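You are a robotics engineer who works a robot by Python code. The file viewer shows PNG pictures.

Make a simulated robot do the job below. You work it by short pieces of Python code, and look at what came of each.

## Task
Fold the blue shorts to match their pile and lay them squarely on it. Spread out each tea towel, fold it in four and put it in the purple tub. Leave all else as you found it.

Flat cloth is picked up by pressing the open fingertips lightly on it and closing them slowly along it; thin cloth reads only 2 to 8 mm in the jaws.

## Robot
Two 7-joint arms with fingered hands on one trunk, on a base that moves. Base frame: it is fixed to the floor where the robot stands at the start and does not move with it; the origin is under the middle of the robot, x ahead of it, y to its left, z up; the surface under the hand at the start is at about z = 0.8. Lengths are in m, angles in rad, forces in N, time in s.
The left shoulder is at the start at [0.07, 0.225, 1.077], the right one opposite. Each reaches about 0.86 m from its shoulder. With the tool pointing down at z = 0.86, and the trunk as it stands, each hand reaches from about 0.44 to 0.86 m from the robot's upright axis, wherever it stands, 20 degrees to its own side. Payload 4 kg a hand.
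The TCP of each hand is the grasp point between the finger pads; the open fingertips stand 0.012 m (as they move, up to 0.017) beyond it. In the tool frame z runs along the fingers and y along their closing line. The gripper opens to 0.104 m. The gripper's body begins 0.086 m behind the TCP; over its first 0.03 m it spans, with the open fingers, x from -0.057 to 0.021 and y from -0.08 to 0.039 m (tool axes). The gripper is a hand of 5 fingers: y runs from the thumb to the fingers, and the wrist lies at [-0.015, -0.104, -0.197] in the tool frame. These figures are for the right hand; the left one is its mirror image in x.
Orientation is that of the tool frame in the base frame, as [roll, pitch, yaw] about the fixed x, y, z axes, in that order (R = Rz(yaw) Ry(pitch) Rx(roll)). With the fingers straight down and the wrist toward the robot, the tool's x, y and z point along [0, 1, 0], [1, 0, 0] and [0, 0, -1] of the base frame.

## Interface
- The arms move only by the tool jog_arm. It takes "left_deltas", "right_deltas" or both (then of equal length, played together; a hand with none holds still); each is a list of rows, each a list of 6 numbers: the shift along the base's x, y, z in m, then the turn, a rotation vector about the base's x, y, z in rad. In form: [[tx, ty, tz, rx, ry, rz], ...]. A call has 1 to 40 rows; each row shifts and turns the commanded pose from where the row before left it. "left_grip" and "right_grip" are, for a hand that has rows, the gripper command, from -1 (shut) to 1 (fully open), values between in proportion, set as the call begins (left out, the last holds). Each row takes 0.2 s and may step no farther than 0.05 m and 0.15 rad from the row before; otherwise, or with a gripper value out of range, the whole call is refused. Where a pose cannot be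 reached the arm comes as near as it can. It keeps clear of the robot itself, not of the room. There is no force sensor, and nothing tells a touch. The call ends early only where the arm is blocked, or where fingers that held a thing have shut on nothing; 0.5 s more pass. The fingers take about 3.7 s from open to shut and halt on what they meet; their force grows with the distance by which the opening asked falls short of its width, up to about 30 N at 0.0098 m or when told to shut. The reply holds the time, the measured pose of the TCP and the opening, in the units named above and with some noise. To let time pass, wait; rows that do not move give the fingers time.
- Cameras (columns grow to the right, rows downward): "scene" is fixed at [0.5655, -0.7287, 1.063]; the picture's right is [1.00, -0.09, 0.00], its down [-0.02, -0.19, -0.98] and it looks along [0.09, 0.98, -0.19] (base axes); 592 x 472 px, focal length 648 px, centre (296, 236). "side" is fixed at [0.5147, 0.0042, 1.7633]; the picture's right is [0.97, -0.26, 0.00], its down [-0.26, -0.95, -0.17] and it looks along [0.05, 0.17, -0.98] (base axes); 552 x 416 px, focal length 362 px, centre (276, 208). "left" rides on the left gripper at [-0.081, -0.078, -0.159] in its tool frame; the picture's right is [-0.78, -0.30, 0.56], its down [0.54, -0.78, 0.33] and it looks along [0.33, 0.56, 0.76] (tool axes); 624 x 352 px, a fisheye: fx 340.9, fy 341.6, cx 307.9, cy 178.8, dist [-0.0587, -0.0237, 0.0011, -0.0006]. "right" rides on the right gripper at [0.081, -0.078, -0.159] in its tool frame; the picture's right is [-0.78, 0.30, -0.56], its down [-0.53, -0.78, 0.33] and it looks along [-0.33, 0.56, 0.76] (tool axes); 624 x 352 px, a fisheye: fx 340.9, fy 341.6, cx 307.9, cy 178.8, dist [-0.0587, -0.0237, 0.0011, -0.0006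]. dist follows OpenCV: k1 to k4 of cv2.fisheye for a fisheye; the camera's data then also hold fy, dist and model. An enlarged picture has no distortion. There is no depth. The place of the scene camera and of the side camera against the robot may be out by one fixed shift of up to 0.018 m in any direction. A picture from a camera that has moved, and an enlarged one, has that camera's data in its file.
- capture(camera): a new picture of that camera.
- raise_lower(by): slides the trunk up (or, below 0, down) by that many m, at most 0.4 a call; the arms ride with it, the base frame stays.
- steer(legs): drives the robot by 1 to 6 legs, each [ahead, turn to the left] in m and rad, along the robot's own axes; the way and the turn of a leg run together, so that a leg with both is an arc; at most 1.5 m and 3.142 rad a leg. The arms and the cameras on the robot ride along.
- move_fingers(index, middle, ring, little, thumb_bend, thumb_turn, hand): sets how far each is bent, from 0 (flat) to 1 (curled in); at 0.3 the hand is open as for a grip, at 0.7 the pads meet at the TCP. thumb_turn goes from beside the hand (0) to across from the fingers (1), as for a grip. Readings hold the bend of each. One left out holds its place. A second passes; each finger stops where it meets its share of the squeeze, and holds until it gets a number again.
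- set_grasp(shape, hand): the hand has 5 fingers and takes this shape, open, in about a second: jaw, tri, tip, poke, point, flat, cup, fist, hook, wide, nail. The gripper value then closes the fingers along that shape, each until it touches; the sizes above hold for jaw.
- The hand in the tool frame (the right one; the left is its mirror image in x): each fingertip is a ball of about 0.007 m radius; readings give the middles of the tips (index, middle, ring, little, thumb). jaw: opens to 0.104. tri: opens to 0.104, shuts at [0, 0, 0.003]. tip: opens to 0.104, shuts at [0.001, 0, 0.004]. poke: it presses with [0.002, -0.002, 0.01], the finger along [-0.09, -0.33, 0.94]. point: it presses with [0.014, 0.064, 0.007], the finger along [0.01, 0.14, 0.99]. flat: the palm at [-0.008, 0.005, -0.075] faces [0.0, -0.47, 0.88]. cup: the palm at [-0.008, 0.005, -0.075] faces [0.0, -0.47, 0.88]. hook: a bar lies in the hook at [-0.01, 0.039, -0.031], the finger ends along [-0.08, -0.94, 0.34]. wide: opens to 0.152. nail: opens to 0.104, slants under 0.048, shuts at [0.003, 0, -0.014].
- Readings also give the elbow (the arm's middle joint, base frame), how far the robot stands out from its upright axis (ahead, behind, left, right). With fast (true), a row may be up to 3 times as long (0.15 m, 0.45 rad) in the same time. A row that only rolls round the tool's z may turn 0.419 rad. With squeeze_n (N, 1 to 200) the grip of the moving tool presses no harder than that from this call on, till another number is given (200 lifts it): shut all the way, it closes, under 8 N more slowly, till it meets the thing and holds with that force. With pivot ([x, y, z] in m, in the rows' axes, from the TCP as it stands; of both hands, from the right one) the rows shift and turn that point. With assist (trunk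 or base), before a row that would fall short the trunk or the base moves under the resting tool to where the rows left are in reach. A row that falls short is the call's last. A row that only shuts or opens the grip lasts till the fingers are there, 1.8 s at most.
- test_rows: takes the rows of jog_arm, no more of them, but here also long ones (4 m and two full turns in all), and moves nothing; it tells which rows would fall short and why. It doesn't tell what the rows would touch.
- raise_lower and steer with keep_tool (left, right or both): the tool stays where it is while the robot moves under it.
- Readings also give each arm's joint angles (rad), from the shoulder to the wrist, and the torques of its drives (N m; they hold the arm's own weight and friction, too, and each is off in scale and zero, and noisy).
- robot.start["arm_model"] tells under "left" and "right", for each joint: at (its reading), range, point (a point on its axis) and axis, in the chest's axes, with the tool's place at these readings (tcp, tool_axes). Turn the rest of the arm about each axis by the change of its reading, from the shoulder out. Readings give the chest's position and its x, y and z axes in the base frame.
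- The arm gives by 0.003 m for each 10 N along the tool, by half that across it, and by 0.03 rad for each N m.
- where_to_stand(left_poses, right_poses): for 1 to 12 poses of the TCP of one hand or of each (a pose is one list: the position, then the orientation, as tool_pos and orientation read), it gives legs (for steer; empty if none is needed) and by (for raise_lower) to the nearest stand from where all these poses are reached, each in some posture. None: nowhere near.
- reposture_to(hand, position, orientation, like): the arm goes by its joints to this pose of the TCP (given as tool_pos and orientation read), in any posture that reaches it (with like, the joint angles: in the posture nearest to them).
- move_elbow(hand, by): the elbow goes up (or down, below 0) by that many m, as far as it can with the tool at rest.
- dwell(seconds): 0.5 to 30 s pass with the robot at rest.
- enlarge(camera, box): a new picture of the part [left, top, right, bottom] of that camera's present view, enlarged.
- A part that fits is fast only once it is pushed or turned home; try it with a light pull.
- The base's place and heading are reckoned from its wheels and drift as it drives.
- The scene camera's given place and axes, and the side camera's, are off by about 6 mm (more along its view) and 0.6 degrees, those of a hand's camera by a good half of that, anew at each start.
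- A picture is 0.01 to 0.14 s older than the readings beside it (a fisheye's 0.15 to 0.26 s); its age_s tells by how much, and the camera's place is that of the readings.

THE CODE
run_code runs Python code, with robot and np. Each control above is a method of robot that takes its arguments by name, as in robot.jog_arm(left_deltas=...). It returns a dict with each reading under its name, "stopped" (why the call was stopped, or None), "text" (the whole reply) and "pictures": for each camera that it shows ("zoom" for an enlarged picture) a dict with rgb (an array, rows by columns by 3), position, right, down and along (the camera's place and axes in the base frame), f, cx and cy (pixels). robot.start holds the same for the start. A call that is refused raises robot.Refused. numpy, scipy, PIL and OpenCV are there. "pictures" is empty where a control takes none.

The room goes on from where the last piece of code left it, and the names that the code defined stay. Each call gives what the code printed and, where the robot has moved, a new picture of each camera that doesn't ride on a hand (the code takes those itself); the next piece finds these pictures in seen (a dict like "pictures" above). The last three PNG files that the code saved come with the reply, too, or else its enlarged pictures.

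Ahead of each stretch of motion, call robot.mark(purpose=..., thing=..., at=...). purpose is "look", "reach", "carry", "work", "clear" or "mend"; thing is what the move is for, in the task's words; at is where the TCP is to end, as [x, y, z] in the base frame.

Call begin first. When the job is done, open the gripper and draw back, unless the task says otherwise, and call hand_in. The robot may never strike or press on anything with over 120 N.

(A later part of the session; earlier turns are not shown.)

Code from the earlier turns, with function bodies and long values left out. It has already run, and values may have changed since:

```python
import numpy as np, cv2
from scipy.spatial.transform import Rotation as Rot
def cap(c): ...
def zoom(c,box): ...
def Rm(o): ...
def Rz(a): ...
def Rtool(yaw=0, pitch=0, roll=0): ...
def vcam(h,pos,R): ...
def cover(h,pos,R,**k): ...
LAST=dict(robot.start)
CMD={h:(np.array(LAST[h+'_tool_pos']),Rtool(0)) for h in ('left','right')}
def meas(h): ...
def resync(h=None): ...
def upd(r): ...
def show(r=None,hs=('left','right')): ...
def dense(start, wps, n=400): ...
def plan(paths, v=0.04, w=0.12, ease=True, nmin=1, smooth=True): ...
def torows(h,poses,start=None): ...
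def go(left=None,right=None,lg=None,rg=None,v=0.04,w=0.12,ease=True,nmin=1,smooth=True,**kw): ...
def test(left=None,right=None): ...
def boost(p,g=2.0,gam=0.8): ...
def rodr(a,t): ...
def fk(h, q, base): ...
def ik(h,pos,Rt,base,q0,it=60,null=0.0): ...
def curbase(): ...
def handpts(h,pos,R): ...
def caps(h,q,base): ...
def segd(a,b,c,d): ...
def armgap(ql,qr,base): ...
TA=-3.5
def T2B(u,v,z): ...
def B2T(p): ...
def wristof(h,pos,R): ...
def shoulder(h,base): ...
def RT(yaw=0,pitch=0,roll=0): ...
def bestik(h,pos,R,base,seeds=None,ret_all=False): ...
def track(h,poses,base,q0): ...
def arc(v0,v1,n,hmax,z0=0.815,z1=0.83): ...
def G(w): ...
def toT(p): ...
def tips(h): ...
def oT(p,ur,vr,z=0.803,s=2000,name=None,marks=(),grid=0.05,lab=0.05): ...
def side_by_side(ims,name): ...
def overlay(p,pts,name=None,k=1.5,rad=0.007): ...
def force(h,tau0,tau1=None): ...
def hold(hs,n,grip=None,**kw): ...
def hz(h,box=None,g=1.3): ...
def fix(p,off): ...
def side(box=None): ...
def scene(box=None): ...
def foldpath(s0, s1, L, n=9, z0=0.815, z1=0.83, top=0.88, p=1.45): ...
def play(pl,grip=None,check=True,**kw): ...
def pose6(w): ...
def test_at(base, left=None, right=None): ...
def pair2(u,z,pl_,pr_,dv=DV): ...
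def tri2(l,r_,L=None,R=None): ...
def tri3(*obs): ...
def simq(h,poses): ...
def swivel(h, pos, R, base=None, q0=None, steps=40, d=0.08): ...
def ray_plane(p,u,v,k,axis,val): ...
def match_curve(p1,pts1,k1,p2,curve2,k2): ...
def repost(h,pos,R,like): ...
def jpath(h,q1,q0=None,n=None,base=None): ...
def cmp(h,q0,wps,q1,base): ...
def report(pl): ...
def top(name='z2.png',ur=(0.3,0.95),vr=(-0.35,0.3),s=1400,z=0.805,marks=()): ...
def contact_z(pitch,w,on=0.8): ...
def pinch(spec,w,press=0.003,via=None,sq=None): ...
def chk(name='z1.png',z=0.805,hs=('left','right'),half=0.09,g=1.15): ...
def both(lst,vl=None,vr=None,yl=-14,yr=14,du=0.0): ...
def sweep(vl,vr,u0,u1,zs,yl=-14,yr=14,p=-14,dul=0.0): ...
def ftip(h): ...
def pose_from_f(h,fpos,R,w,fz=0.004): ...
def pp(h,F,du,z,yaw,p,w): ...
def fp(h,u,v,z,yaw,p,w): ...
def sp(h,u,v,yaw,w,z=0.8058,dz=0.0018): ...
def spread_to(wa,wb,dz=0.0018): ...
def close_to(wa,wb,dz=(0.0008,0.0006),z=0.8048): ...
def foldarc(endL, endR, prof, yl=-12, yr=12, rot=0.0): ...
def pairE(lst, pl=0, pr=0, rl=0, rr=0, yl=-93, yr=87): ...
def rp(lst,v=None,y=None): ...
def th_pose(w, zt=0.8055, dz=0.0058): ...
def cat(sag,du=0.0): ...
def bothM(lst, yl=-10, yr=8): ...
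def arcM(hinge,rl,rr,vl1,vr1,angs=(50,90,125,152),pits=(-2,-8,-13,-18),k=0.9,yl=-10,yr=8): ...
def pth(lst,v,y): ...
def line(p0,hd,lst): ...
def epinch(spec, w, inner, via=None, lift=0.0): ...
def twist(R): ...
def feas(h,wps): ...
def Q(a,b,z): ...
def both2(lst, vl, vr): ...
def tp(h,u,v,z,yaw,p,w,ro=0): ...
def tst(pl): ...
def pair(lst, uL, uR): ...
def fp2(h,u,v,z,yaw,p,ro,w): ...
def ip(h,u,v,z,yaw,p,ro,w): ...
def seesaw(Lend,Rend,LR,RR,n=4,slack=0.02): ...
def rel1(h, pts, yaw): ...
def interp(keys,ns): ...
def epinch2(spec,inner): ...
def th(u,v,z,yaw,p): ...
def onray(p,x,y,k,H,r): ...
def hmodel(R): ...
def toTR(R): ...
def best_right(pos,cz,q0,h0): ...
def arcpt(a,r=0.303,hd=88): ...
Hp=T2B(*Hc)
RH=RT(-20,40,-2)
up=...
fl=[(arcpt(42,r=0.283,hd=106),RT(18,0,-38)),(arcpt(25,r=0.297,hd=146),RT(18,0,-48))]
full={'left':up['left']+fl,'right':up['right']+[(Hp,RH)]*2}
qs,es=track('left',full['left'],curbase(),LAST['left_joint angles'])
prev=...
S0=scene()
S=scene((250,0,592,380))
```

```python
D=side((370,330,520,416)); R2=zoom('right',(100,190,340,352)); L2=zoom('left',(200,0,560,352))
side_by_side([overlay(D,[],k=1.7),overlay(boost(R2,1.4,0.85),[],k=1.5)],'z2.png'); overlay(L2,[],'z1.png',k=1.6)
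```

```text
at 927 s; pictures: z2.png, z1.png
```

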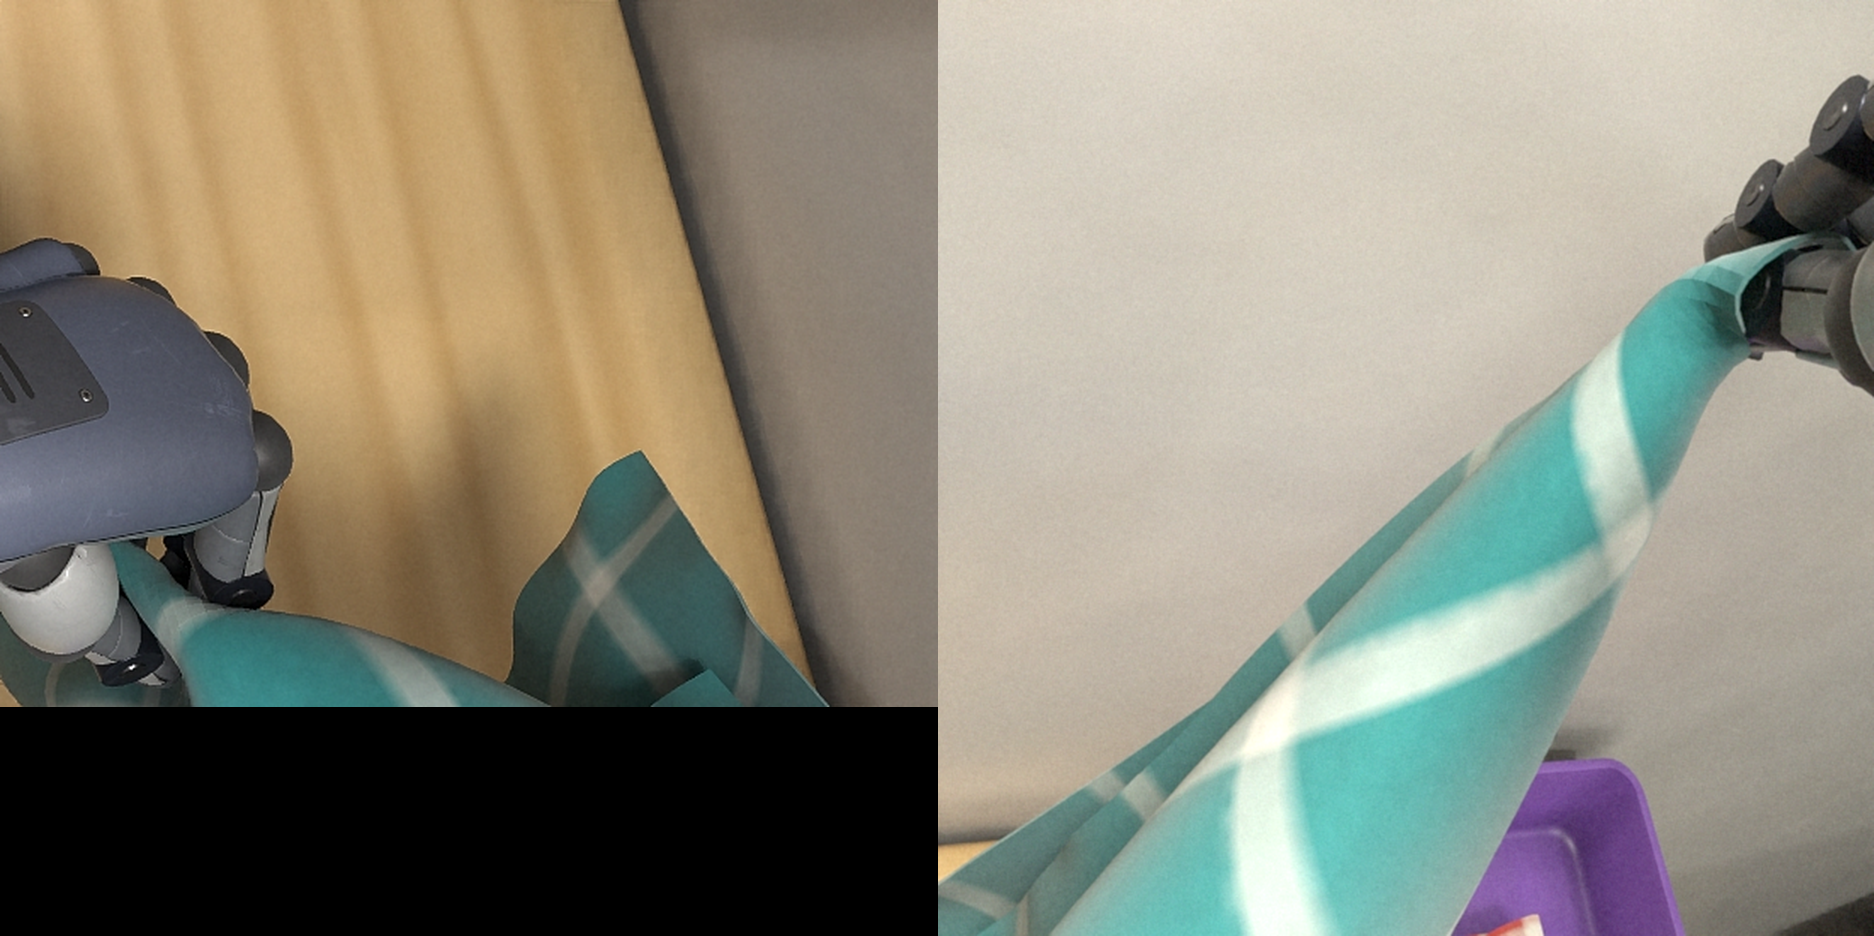

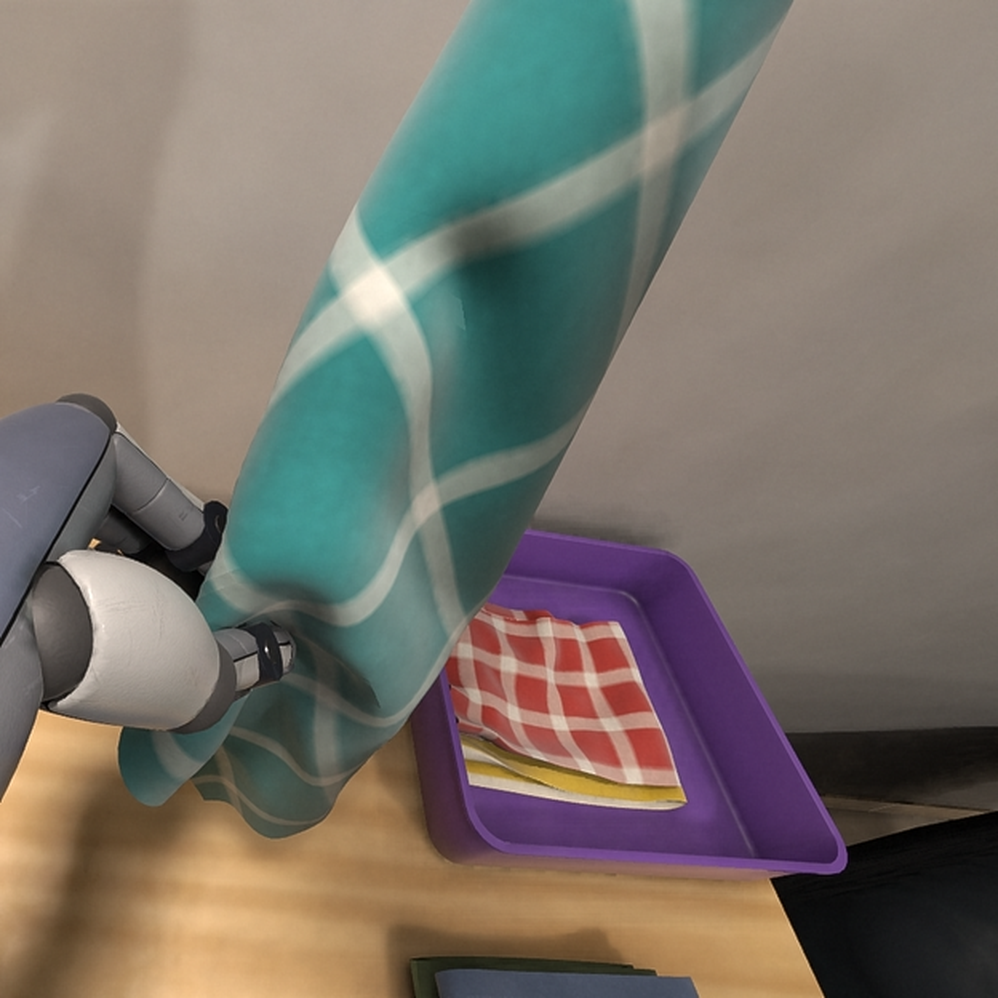

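```python
def Rzy(hz_,ez,tilt):
    # fingers' heading, their elevation, and pronation (0: palm down, 90: index down), table axes
    z=np.array([np.cos(np.radians(ez))*np.cos(np.radians(hz_)),np.cos(np.radians(ez))*np.sin(np.radians(hz_)),np.sin(np.radians(ez))])
    x0=np.cross([0,0,1.],z); x0/=np.linalg.norm(x0); y0=np.cross(z,x0); t=np.radians(tilt)
    x=x0*np.cos(t)-y0*np.sin(t); y=np.cross(z,x)
    return Rz(TA)@np.stack([x,y,z],1)
print(np.round(Rzy(-20,-50,0)-RT(-20,40,0),3).max())
out=[]
for pos in [(0.76,-0.20,1.39),(0.76,-0.27,1.39)]:
  for hz_ in (-30,-45,-60,-75):
    for ez in (-30,-15,0,15):
      for tl in (30,45,60,75):
        Rr=Rzy(hz_,ez,tl); hm=hmodel(Rr)
        if not 110<hm[0]<165: continue
        e,m,q=feas('right',[(T2B(*pos),Rzy(-25,(ez-50)/2,tl/2)),(T2B(*pos),Rr)])
        if e<0.003: out.append((q[1],pos,hz_,ez,tl,np.round(hm),round(m,2),q.round(2)))
out.sort(key=lambda r:-r[0])
for r in out[:25]: print(*r[1:])
print(len(out))
```

```text
-0.0
(0.76, -0.27, 1.39) -30 -15 75 [129. 106.] 0.34 [ 2.15  0.59 -1.82  1.89  0.51 -1.12  0.4 ]
(0.76, -0.27, 1.39) -30 0 60 [141.  98.] 0.33 [ 2.1   0.55 -1.99  1.96 -0.02 -1.32  0.81]
(0.76, -0.27, 1.39) -30 15 60 [124. 120.] 0.32 [ 2.1   0.5  -2.16  1.93 -0.33 -1.42  0.88]
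(0.76, -0.27, 1.39) -30 15 45 [148. 102.] 0.32 [ 2.04  0.46 -2.17  1.88 -0.44 -1.57  1.13]
(0.76, -0.27, 1.39) -45 -15 75 [114. 106.] 0.34 [ 2.15  0.42 -1.83  1.77  0.56 -1.42  0.46]
(0.76, -0.27, 1.39) -45 -15 60 [154.  66.] 0.34 [ 2.1   0.39 -1.84  1.79  0.38 -1.54  0.72]
(0.76, -0.2, 1.39) -30 -15 75 [129. 106.] 0.33 [ 2.15  0.39 -1.82  1.78  0.54 -1.2   0.46]
(0.76, -0.27, 1.39) -45 0 60 [126.  98.] 0.33 [ 2.1   0.36 -1.99  1.83  0.13 -1.6   0.75]
(0.76, -0.27, 1.39) -45 0 45 [150.  79.] 0.28 [ 2.05  0.32 -2.01  1.79 -0.01 -1.73  0.98]
(0.76, -0.2, 1.39) -30 0 60 [141.  98.] 0.32 [ 2.13  0.32 -2.01  1.85  0.08 -1.4   0.86]
(0.76, -0.27, 1.39) -45 15 45 [133. 102.] 0.23 [ 2.03  0.3  -2.17  1.77 -0.25 -1.78  0.99]
(0.76, -0.2, 1.39) -30 15 60 [124. 120.] 0.31 [ 2.13  0.26 -2.19  1.83 -0.18 -1.51  0.93]
(0.76, -0.27, 1.39) -45 15 30 [152.  94.] 0.1 [ 1.98  0.25 -2.18  1.68 -0.34 -1.9   1.2 ]
(0.76, -0.2, 1.39) -30 15 45 [148. 102.] 0.3 [ 2.07  0.22 -2.21  1.77 -0.29 -1.65  1.16]
(0.76, -0.27, 1.39) -60 -15 60 [139.  66.] 0.25 [ 2.09  0.21 -1.86  1.59  0.45 -1.76  0.72]
(0.76, -0.2, 1.39) -45 -15 75 [114. 106.] 0.33 [ 2.15  0.21 -1.83  1.63  0.61 -1.46  0.49]
(0.76, -0.27, 1.39) -60 0 60 [111.  98.] 0.21 [ 2.08  0.19 -2.    1.63  0.26 -1.8   0.7 ]
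(0.76, -0.2, 1.39) -45 -15 60 [154.  66.] 0.32 [ 2.11  0.18 -1.84  1.64  0.44 -1.58  0.75]
(0.76, -0.27, 1.39) -60 -15 45 [160.  53.] 0.13 [ 2.04  0.17 -1.88  1.55  0.32 -1.88  0.93]
(0.76, -0.27, 1.39) -60 15 30 [137.  94.] 0.0 [ 1.88  0.15 -2.08  1.49 -0.34 -2.    0.97]
(0.76, -0.27, 1.39) -60 0 45 [135.  79.] 0.1 [ 2.03  0.15 -2.02  1.58  0.12 -1.91  0.91]
(0.76, -0.2, 1.39) -45 0 60 [126.  98.] 0.32 [ 2.12  0.14 -2.    1.69  0.23 -1.64  0.78]
(0.76, -0.27, 1.39) -60 15 45 [118. 102.] 0.08 [ 2.01  0.14 -2.17  1.59 -0.09 -1.93  0.87]
(0.76, -0.27, 1.39) -75 -30 75 [152.  37.] 0.22 [ 2.11  0.11 -1.75  1.26  0.8  -1.78  0.52]
(0.76, -0.2, 1.39) -45 0 45 [150.  79.] 0.24 [ 2.07  0.1  -2.03  1.64  0.11 -1.77  1.01]
48
at 927 s; pictures: none, as the robot has not moved
```

```python
p1=plan({'left':[(arcpt(14,r=0.305,hd=118),RT(10,0,-48))],'right':[CMD['right']]},v=0.022,w=0.08); report(p1)
robot.mark(purpose='clear',thing='teal tea towel, let the fold go',at=list(map(float,T2B(0.62,-0.06,1.03))))
play({'left':p1['left']})
hold(['left'],4,{'left':G(0.055)},check=False)
p2=plan({'left':[(T2B(0.695,-0.13,1.105),RT(18,0,-50)),(T2B(0.62,-0.06,1.04),RT(45,0,-54))]},v=0.025,w=0.09); report(p2)
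play(p2); show(); print(LAST['right_fingertips'])
RP=Rzy(-40,0,62); print(hmodel(RP))
p3=plan({'right':[(T2B(0.76,-0.265,1.41),Rzy(-28,-22,25)),(T2B(0.76,-0.25,1.41),RP)],'left':[CMD['left']]*2},v=0.03,w=0.08); report(p3)
print([round(hmodel(R)[0]) for p,R in p3['right']])
```

```text
left 5 rows; ikerr 0.0 elbow end [0.47 0.21 1.22] minz 1.22 max v 0.22 wrist minz 1.23 q end [ 1.33  0.51 -1.42  1.74  0.68 -0.85  1.93] margin [1.63 0.91 1.15 0.5  2.18 0.85 0.83] max step 0.09
right 5 rows; ikerr 0.0 elbow end [ 0.46 -0.49  1.41] minz 1.41 max v -0.49 wrist minz 1.49 q end [ 1.98  0.39 -1.46  1.61  0.6  -1.71  1.33] margin [0.98 0.79 1.11 0.9  2.26 0.3  1.68] max step 0.0
span [0.297 0.305] gap 0.112
left 10 rows; ikerr 0.0002 elbow end [0.37 0.29 1.14] minz 1.14 max v 0.3 wrist minz 1.14 q end [ 0.91  0.79 -1.41  2.3  -0.05 -1.46  2.61] margin [1.65 0.95 1.15 0.22 2.2  0.54 0.39] max step 0.11
t 933.1 stopped: None base [0.0964, -0.1605, -0.067] chest z 1.2845
  left [ 0.6137 -0.0984  1.0403] err [-1.5 -0.7  0.3] 0.2deg w 0.0548 q [0.908, 0.789, -1.408, 2.302, -0.056, -1.475, 2.606] elb [0.391, 0.267, 1.135]
  right [ 0.7394 -0.3142  1.4106] err [-2.7  1.7  0.6] 0.4deg w 0.0 q [1.986, 0.393, -1.456, 1.618, 0.606, -1.719, 1.332] elb [0.429, -0.516, 1.413]
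[[0.0044, 0.0058, 0.0049], [-0.0124, 0.0037, 0.005], [-0.0276, 0.0, 0.0001], [-0.043, 0.0013, -0.0121], [-0.0016, -0.0044, 0.0039]]
(np.float64(126.65047286554447), np.float64(101.75689531597475))
right 18 rows; ikerr 0.0002 elbow end [ 0.44 -0.48  1.45] minz 1.41 max v -0.48 wrist minz 1.37 q end [ 2.17  0.36 -1.99  1.84  0.18 -1.48  0.74] margin [0.8  0.76 0.57 0.67 2.28 0.3  1.68] max step 0.06
left 18 rows; ikerr 0.0 elbow end [0.37 0.29 1.14] minz 1.14 max v 0.29 wrist minz 1.14 q end [ 0.91  0.79 -1.41  2.3  -0.05 -1.46  2.6 ] margin [2.06 1.2  1.16 0.22 2.81 0.54 0.4 ] max step 0.0
span [0.439 0.448] gap 0.13
[264, 258, 252, 246, 239, 233, 226, 219, 212, 204, 196, 186, 177, 166, 155, 144, 132, 127]
at 933 s; pictures: scene, side
```

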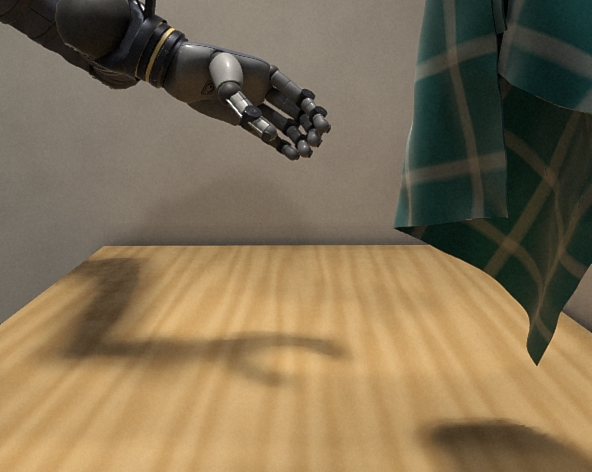

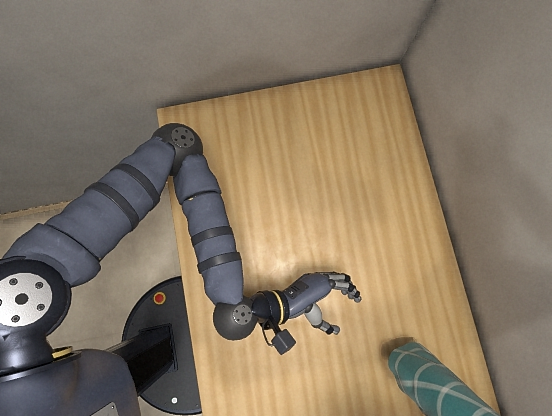

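```python
robot.mark(purpose='work',thing='teal tea towel, turn its corner toward the left hand',at=list(map(float,T2B(0.76,-0.25,1.41))))
play({'right':p3['right']}); upd(robot.dwell(seconds=3.0)); show(); print(LAST['right_fingertips'])
side_by_side([overlay(cap('left'),[],k=1.5),overlay(boost(cap('right'),1.3,0.9),[],k=1.5)],'z2.png')
S=scene((250,0,592,380)); D=side((350,300,510,416)); side_by_side([overlay(boost(S,1.6,0.8),[],k=1.6),overlay(D,[],k=1.6)],'z1.png')
```

```text
t 941.1 stopped: None base [0.0964, -0.1605, -0.067] chest z 1.2845
  left [ 0.6138 -0.0987  1.0404] err [-1.4 -1.   0.4] 0.2deg w 0.0548 q [0.909, 0.789, -1.408, 2.3, -0.052, -1.473, 2.604] elb [0.391, 0.267, 1.136]
  right [ 0.7403 -0.2943  1.41  ] err [-3.   1.6  0. ] 0.3deg w 0.0 q [2.175, 0.358, -1.998, 1.845, 0.182, -1.494, 0.747] elb [0.41, -0.505, 1.457]
[[0.0045, 0.0065, 0.0047], [-0.0124, 0.0037, 0.005], [-0.0276, 0.0, 0.0001], [-0.043, 0.0013, -0.0121], [-0.0025, -0.0041, 0.0038]]
at 941 s; pictures: scene, side, z2.png, z1.png
```

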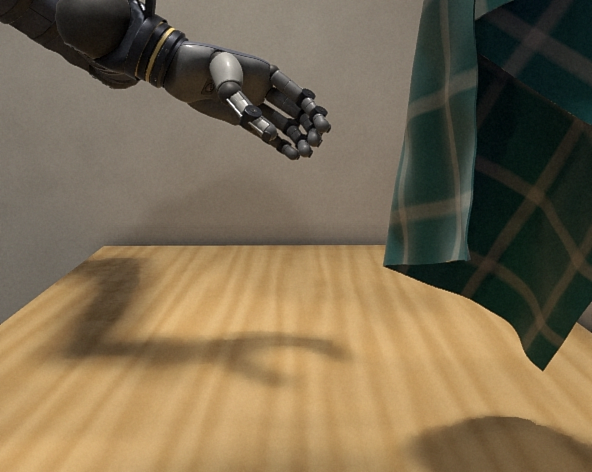

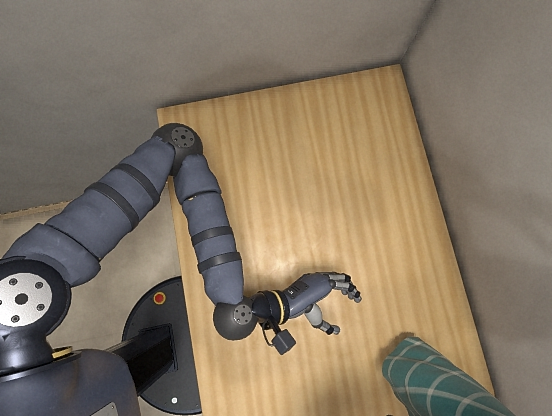

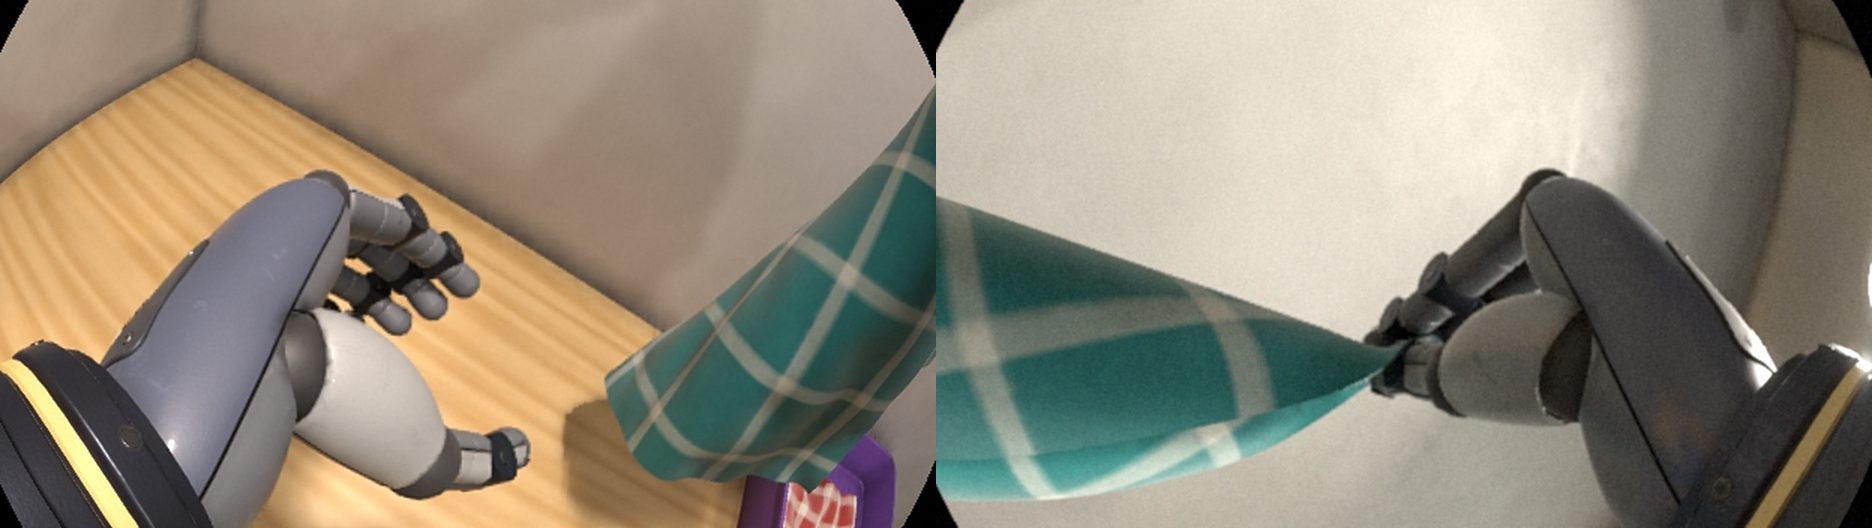

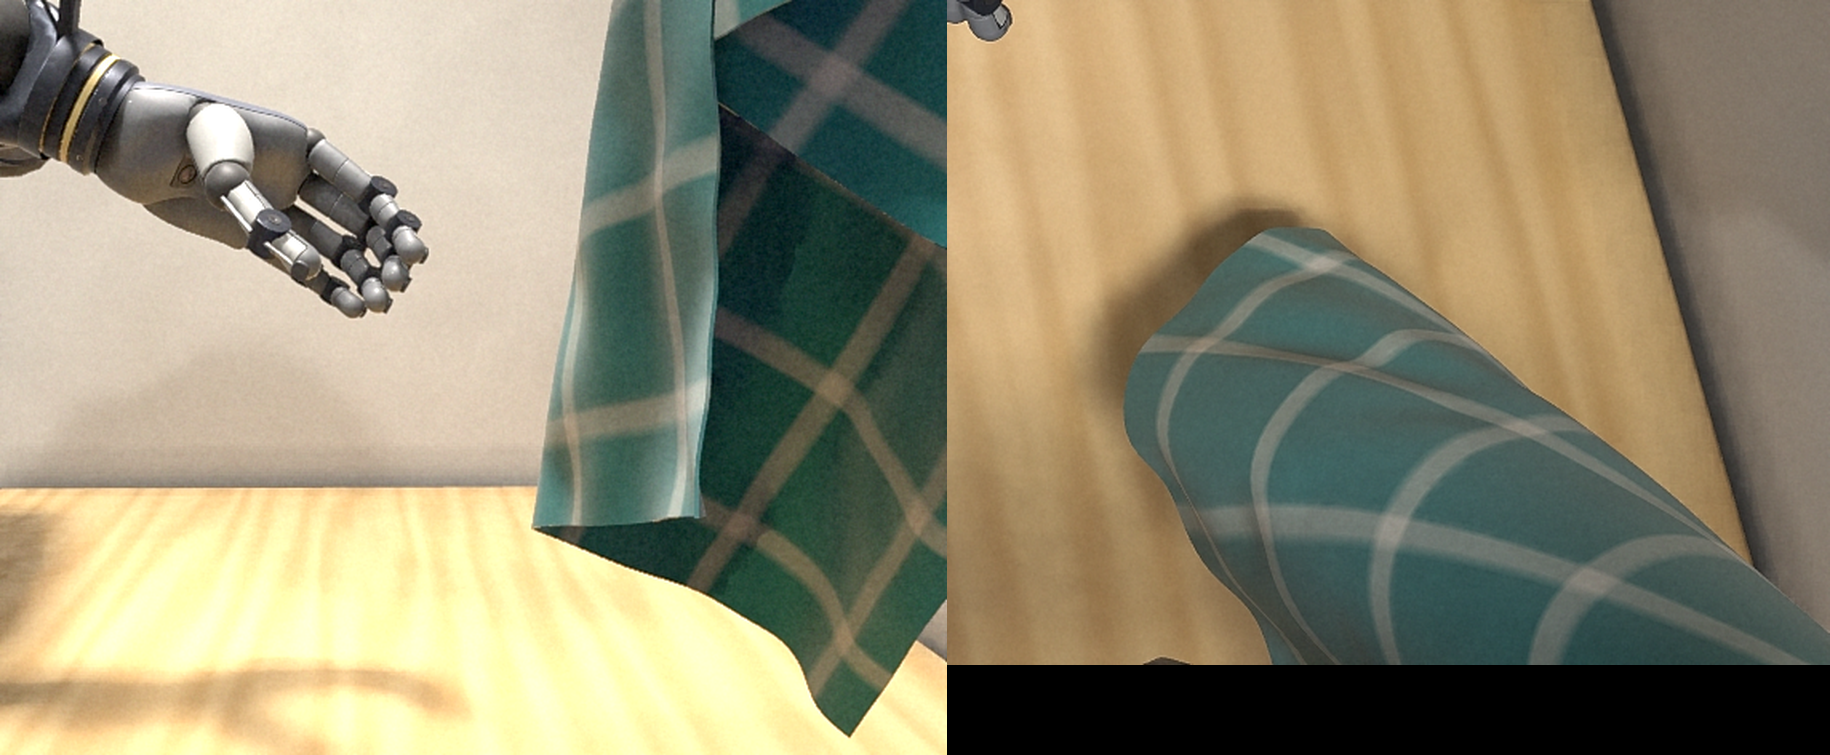

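```python
for pos in [(0.76,-0.25,1.40),(0.76,-0.18,1.40),(0.70,-0.22,1.40)]:
  for ez,tl in ((0,62),(0,80),(-20,80),(-35,85),(-20,100),(15,70)):
    last=None
    for hz_ in (-55,-65,-75,-85,-95,-105,-115):
        e,m,q=feas('right',[(T2B(*pos),Rzy((hz_-40)/2,ez,tl)),(T2B(*pos),Rzy(hz_,ez,tl))])
        if e<0.002: last=(hz_,round(m,2),q.round(2))
        else: break
    print(pos,ez,tl,last)
for P in [(0.68,-0.22,0.98),(0.68,-0.15,0.98),(0.62,-0.19,0.98)]:
    for ro in (-58,-45,-35):
        last=None
        for hd in range(-30,50,5):
            e,m,q=feas('left',[(T2B(*P),RT(90+hd,0,ro))])
            if e<0.002: last=hd,round(m,2),q.round(2)
            else: break
        print(P,ro,last)
```

```text
(0.76, -0.25, 1.4) 0 62 (-95, np.float64(0.03), array([ 1.95, -0.27, -2.09,  0.76,  0.44, -1.98,  0.42]))
(0.76, -0.25, 1.4) 0 80 (-95, np.float64(0.1), array([ 2.01, -0.27, -2.09,  0.76,  0.67, -1.91,  0.19]))
(0.76, -0.25, 1.4) -20 80 (-95, np.float64(0.13), array([ 2.05, -0.26, -1.95,  0.65,  0.83, -1.88,  0.31]))
(0.76, -0.25, 1.4) -35 85 (-95, np.float64(0.18), array([ 2.11, -0.21, -1.85,  0.63,  1.01, -1.83,  0.35]))
(0.76, -0.25, 1.4) -20 100 (-95, np.float64(0.12), array([ 2.1 , -0.28, -1.97,  0.56,  1.08, -1.8 , -0.01]))
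(0.76, -0.25, 1.4) 15 70 (-105, np.float64(0.01), array([ 1.83, -0.39, -2.27,  0.49,  0.42, -1.92,  0.1 ]))
(0.76, -0.18, 1.4) 0 62 (-85, np.float64(0.02), array([ 1.95, -0.39, -2.05,  0.72,  0.43, -1.89,  0.43]))
(0.76, -0.18, 1.4) 0 80 (-85, np.float64(0.02), array([ 2.01, -0.38, -2.04,  0.72,  0.66, -1.82,  0.18]))
(0.76, -0.18, 1.4) -20 80 (-85, np.float64(0.03), array([ 2.06, -0.38, -1.89,  0.6 ,  0.82, -1.79,  0.28]))
(0.76, -0.18, 1.4) -35 85 (-85, np.float64(0.07), array([ 2.11, -0.33, -1.79,  0.56,  1.  , -1.75,  0.29]))
(0.76, -0.18, 1.4) -20 100 (-85, np.float64(0.0), array([ 2.09, -0.4 , -1.91,  0.48,  1.06, -1.72, -0.07]))
(0.76, -0.18, 1.4) 15 70 (-85, np.float64(0.05), array([ 1.96, -0.35, -2.17,  0.85,  0.41, -1.88,  0.25]))
(0.7, -0.22, 1.4) 0 62 (-95, np.float64(0.0), array([ 2.23, -0.4 , -2.42,  1.02,  1.04, -2.01,  0.67]))
(0.7, -0.22, 1.4) 0 80 (-95, np.float64(0.0), array([ 2.2 , -0.32, -2.23,  1.01,  0.99, -2.01,  0.36]))
(0.7, -0.22, 1.4) -20 80 (-95, np.float64(0.0), array([ 2.2 , -0.25, -2.02,  0.93,  1.06, -2.01,  0.48]))
(0.7, -0.22, 1.4) -35 85 (-105, np.float64(0.0), array([ 2.19, -0.3 , -2.  ,  0.64,  1.23, -2.01,  0.49]))
(0.7, -0.22, 1.4) -20 100 (-105, np.float64(0.0), array([ 2.13, -0.37, -2.02,  0.54,  1.17, -2.01,  0.09]))
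(0.7, -0.22, 1.4) 15 70 (-95, np.float64(0.0), array([ 2.21, -0.4 , -2.46,  1.12,  0.93, -2.01,  0.46]))
(0.68, -0.22, 0.98) -58 (10, np.float64(0.0), array([ 0.74, -0.4 , -1.12,  0.95, -0.61, -2.01,  2.93]))
(0.68, -0.22, 0.98) -45 (5, np.float64(0.0), array([ 0.72, -0.4 , -0.97,  1.06, -0.6 , -2.  ,  2.66]))
(0.68, -0.22, 0.98) -35 (-5, np.float64(0.0), array([ 1.17, -0.19, -1.55,  1.19,  0.44, -2.  ,  2.94]))
(0.68, -0.15, 0.98) -58 (20, np.float64(0.0), array([ 0.6 , -0.38, -0.82,  1.06, -0.95, -2.01,  2.81]))
(0.68, -0.15, 0.98) -45 (15, np.float64(0.0), array([ 0.59, -0.38, -0.72,  1.17, -0.89, -2.01,  2.55]))
(0.68, -0.15, 0.98) -35 (-5, np.float64(0.0), array([ 1.21,  0.03, -1.61,  1.44,  0.53, -2.01,  3.  ]))
(0.62, -0.19, 0.98) -58 (10, np.float64(0.0), array([ 0.41, -0.36, -0.96,  1.31, -1.06, -2.01,  2.69]))
(0.62, -0.19, 0.98) -45 (5, np.float64(0.0), array([ 0.4 , -0.38, -0.86,  1.4 , -0.99, -2.01,  2.43]))
(0.62, -0.19, 0.98) -35 (-20, np.float64(0.0), array([ 1.22,  0.04, -1.7 ,  1.69,  0.51, -2.01,  3.  ]))
at 941 s; pictures: none, as the robot has not moved
```

```python
for pos,hz_,ez,tl in [((0.76,-0.235,1.41),-82,20,62),((0.76,-0.235,1.41),-88,15,68),((0.77,-0.25,1.41),-90,20,65)]:
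    pl=plan({'right':[(T2B(*pos),Rzy(hz_,ez,tl))],'left':[(T2B(0.58,-0.13,1.02),RT(68,0,-56))]},v=0.03,w=0.08); report(pl); print(tst(pl)[:120])
```

```text
right 12 rows; ikerr 0.0003 elbow end [ 0.47 -0.32  1.42] minz 1.42 max v -0.32 wrist minz 1.31 q end [ 2.03 -0.14 -2.21  1.19  0.26 -1.94  0.42] margin [0.8  0.26 0.35 0.7  2.6  0.07 2.27] max step 0.08
left 12 rows; ikerr 0.0001 elbow end [0.36 0.13 1.01] minz 1.01 max v 0.28 wrist minz 1.12 q end [ 0.56  0.24 -1.28  2.11 -0.56 -2.01  2.51] margin [1.71 0.64 1.09 0.22 2.3  0.   0.28] max step 0.13
span [0.438 0.442] gap 0.102
every row is in reach
left fingertips at the last pose, as now bent (base frame): [[0.591, -0.137, 1.023], [0.582, -0.13
right 13 rows; ikerr 0.0003 elbow end [ 0.47 -0.3   1.41] minz 1.41 max v -0.3 wrist minz 1.33 q end [ 2.01 -0.21 -2.18  1.02  0.4  -1.94  0.31] margin [0.8  0.19 0.39 0.7  2.47 0.07 2.28] max step 0.09
left 13 rows; ikerr 0.0001 elbow end [0.36 0.13 1.01] minz 1.01 max v 0.29 wrist minz 1.12 q end [ 0.56  0.24 -1.28  2.11 -0.56 -2.01  2.51] margin [1.71 0.64 1.09 0.22 2.3  0.   0.28] max step 0.15
span [0.438 0.442] gap 0.112
every row is in reach
left fingertips at the last pose, as now bent (base frame): [[0.59, -0.137, 1.022], [0.581, -0.133
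right 13 rows; ikerr 0.0003 elbow end [ 0.48 -0.3   1.4 ] minz 1.4 max v -0.3 wrist minz 1.31 q end [ 1.98 -0.19 -2.25  1.    0.32 -1.92  0.31] margin [0.8  0.21 0.32 0.7  2.54 0.08 2.28] max step 0.1
left 13 rows; ikerr 0.0001 elbow end [0.36 0.13 1.01] minz 1.01 max v 0.29 wrist minz 1.12 q end [ 0.56  0.24 -1.28  2.11 -0.56 -2.01  2.51] margin [1.71 0.64 1.09 0.22 2.3  0.   0.28] max step 0.15
span [0.439 0.45 ] gap 0.109
every row is in reach
left fingertips at the last pose, as now bent (base frame): [[0.59, -0.137, 1.022], [0.581, -0.133
at 941 s; pictures: scene, side
```

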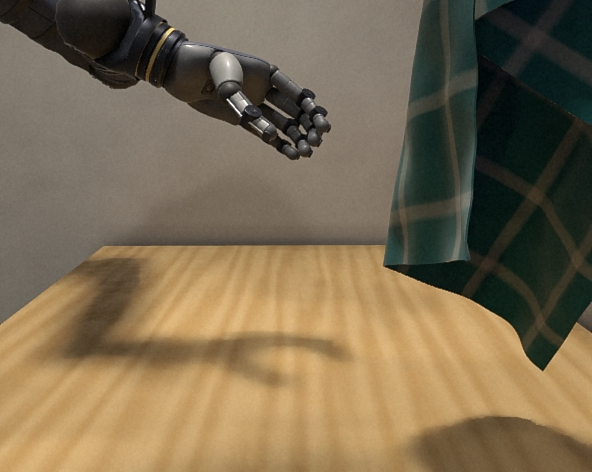

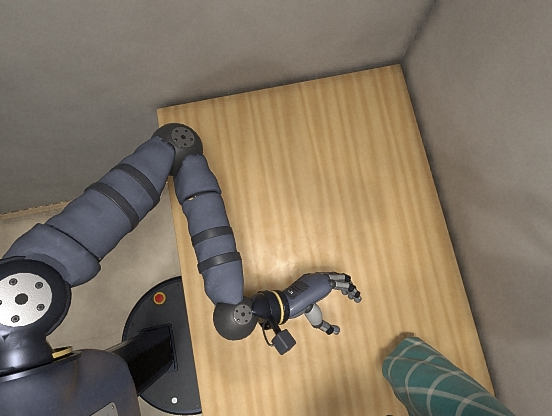

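```python
pl=plan({'right':[(T2B(0.77,-0.24,1.41),Rzy(-86,18,64))],'left':[CMD['left']]},v=0.03,w=0.07); report(pl)
robot.mark(purpose='work',thing='teal tea towel, turn its corner toward the left hand',at=list(map(float,T2B(0.77,-0.24,1.41))))
play({'right':pl['right']}); upd(robot.dwell(seconds=3.0)); show(); print(LAST['right_fingertips'])
side_by_side([overlay(cap('left'),[],k=1.5),overlay(boost(cap('right'),1.3,0.9),[],k=1.5)],'z2.png')
S=scene((250,0,592,380)); D=side((350,300,510,416)); side_by_side([overlay(boost(S,1.6,0.8),[],k=1.6),overlay(D,[],k=1.6)],'z1.png')
```

```text
right 14 rows; ikerr 0.0002 elbow end [ 0.47 -0.3   1.41] minz 1.41 max v -0.3 wrist minz 1.32 q end [ 2.   -0.18 -2.21  1.05  0.31 -1.91  0.37] margin [0.8  0.22 0.35 0.7  2.55 0.09 2.27] max step 0.08
left 14 rows; ikerr 0.0 elbow end [0.37 0.29 1.14] minz 1.14 max v 0.29 wrist minz 1.14 q end [ 0.91  0.79 -1.41  2.3  -0.05 -1.46  2.6 ] margin [2.06 1.19 1.16 0.22 2.81 0.54 0.4 ] max step 0.0
span [0.438 0.439] gap 0.099
t 947.6 stopped: None base [0.0964, -0.1605, -0.067] chest z 1.2845
  left [ 0.6139 -0.0986  1.0404] err [-1.3 -0.9  0.4] 0.2deg w 0.0548 q [0.909, 0.789, -1.408, 2.3, -0.052, -1.473, 2.604] elb [0.391, 0.267, 1.136]
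  right [ 0.7508 -0.285   1.4104] err [-3.1  1.6  0.4] 0.5deg w 0.0 q [1.944, -0.143, -2.103, 1.072, 0.162, -1.941, 0.295] elb [0.461, -0.345, 1.393]
[[0.0045, 0.0065, 0.0047], [-0.0124, 0.0037, 0.005], [-0.0276, 0.0, 0.0001], [-0.043, 0.0013, -0.0121], [-0.0024, -0.0035, 0.0041]]
at 949 s; pictures: scene, side, z2.png, z1.png
```

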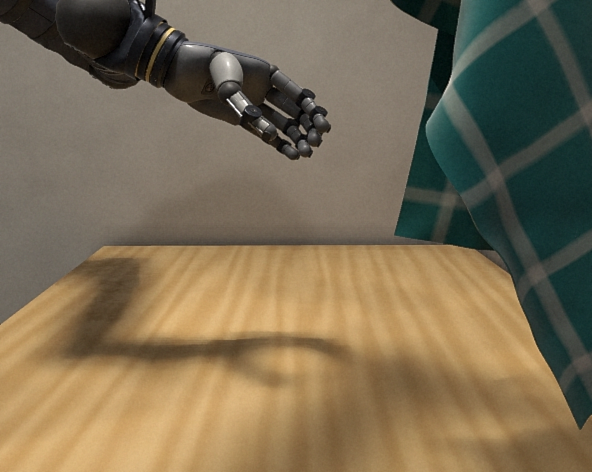

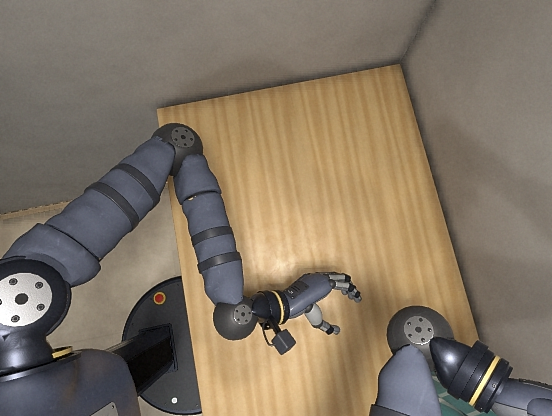

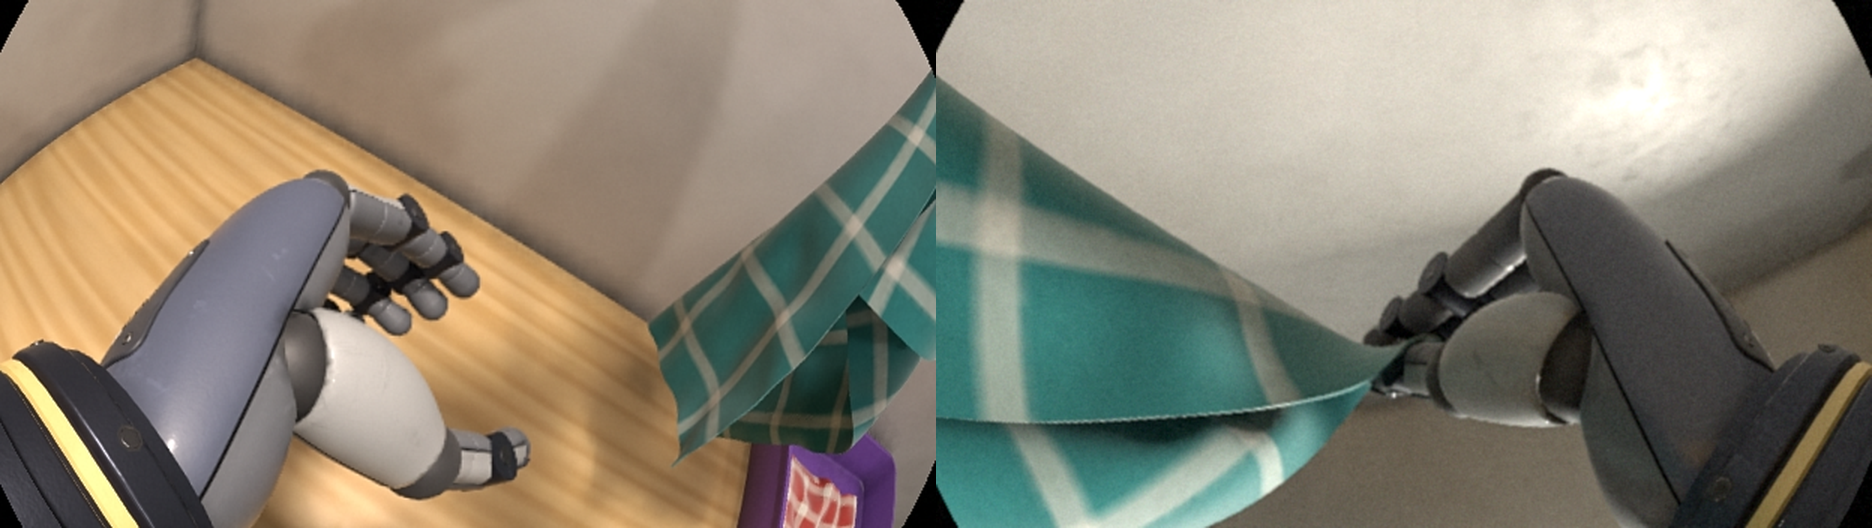

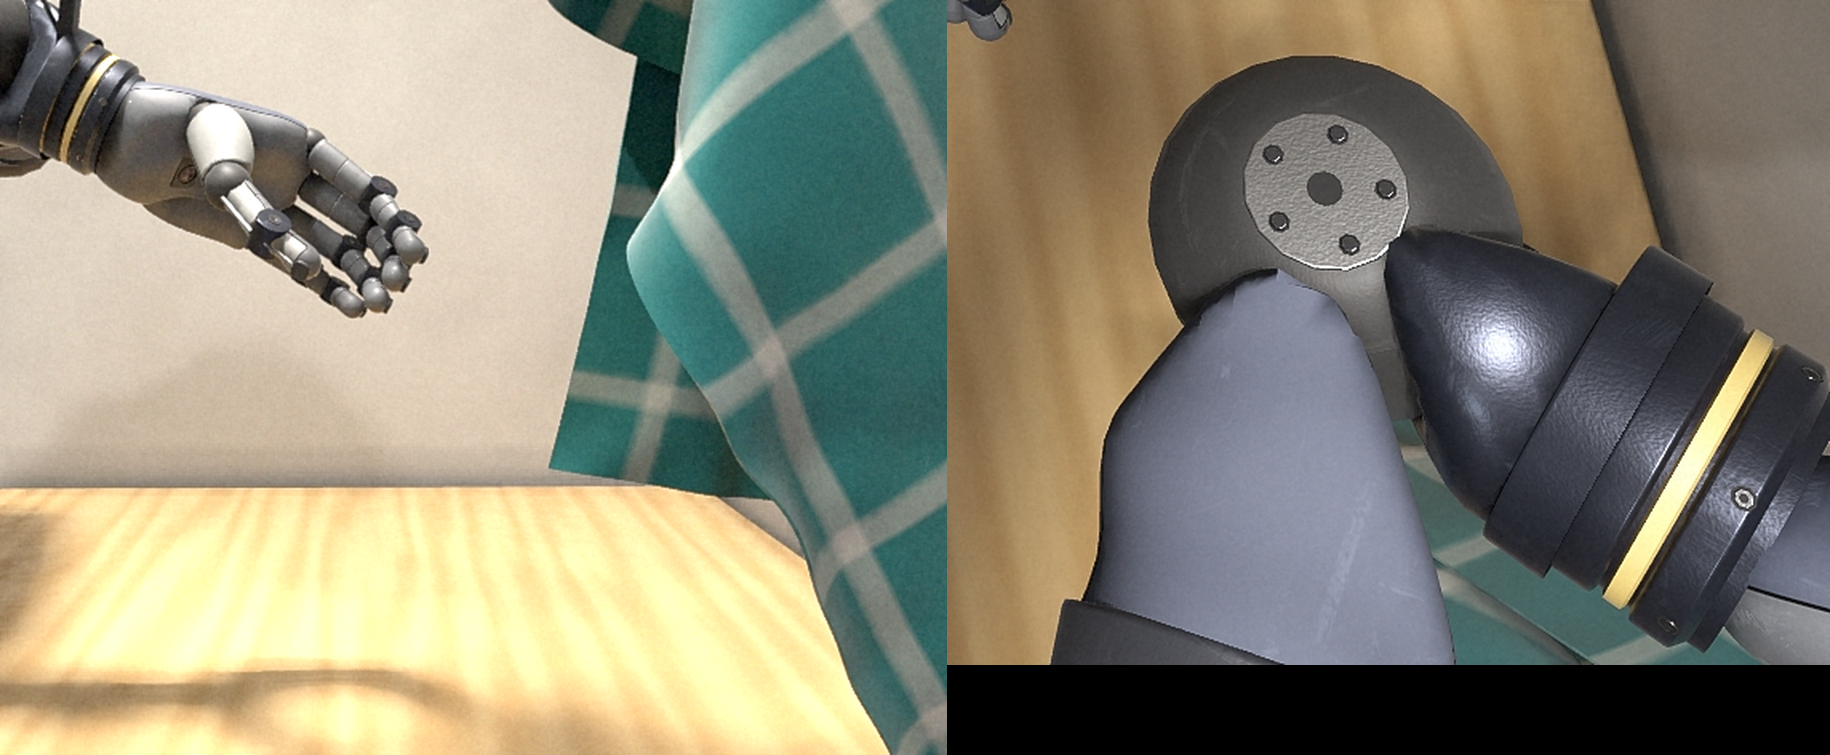

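```python
S=scene((340,90,540,290)); L2=zoom('left',(400,170,600,340))
side_by_side([overlay(boost(S,1.7,0.8),[],k=1.6),overlay(L2,[],k=1.5)],'z1.png')
```

```text
at 952 s; pictures: z1.png
```

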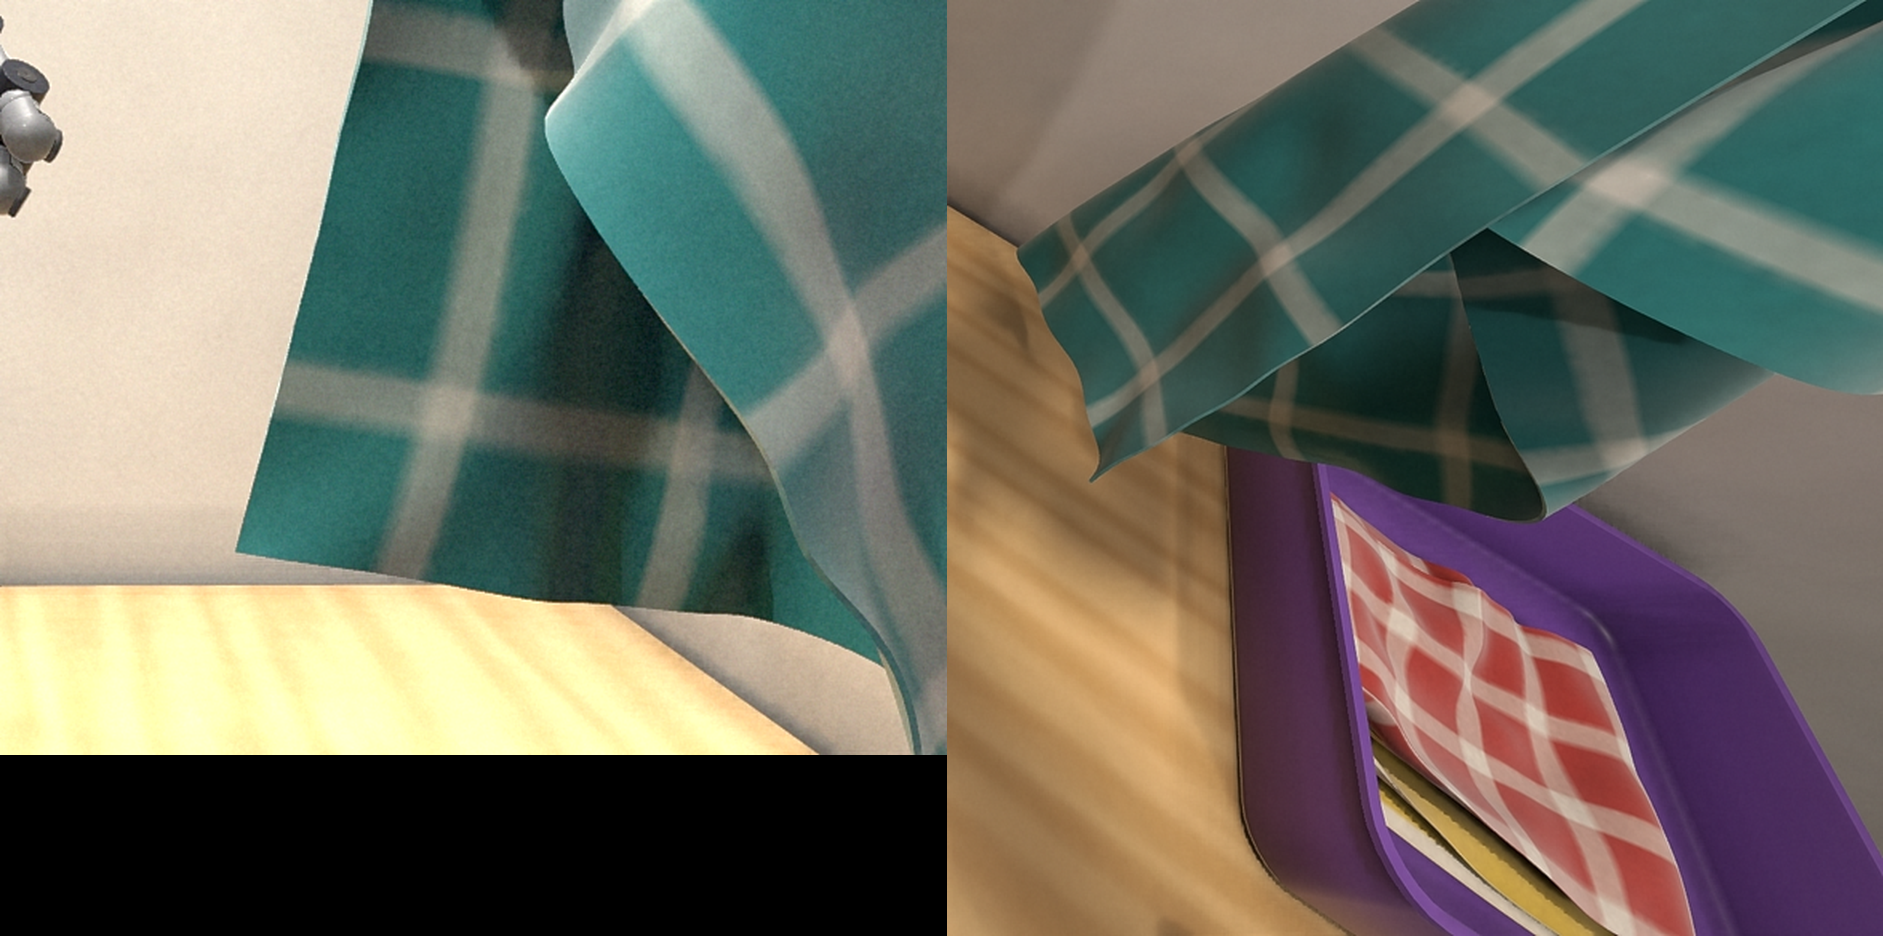

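```python
for nm,s_,l in [('corner',(236,551),(1090,482)),('edge1',(278,390),(1152,447)),('x11',(447,412),(1149,372)),('bot1',(405,575),(1090,412)),('x21',(682,447),(1079,254)),('bot2',(660,607),(1040,301)),('edge2',(368,25),(1328,338)),('x12',(522,62),(1273,258))]:
    print(nm,*tri3((S,*s_,1.6),(L2,l[0]-947,l[1],1.5)))
print(B2T(meas('right')[0]))
print('K',tri3((S,546,125,1.6),(L2,1545-947,518,1.5)))
```

```text
corner [ 0.678 -0.212  0.967] [0.0019 0.0019]
edge1 [ 0.685 -0.215  0.999] [0.0029 0.0029]
x11 [ 0.72  -0.214  0.996] [0.0012 0.0012]
bot1 [ 0.713 -0.212  0.962] [0.0012 0.0012]
x21 [ 0.779 -0.183  0.984] [0.0011 0.0011]
bot2 [ 0.774 -0.186  0.949] [0.0022 0.0022]
edge2 [ 0.7  -0.22  1.07] [0.0025 0.0025]
x12 [ 0.733 -0.209  1.064] [0.0016 0.0016]
[ 0.76679844 -0.23863317  1.4104    ]
K (array([ 0.706, -0.319,  1.051]), array([0.0052, 0.0052]))
at 952 s; pictures: none, as the robot has not moved
```

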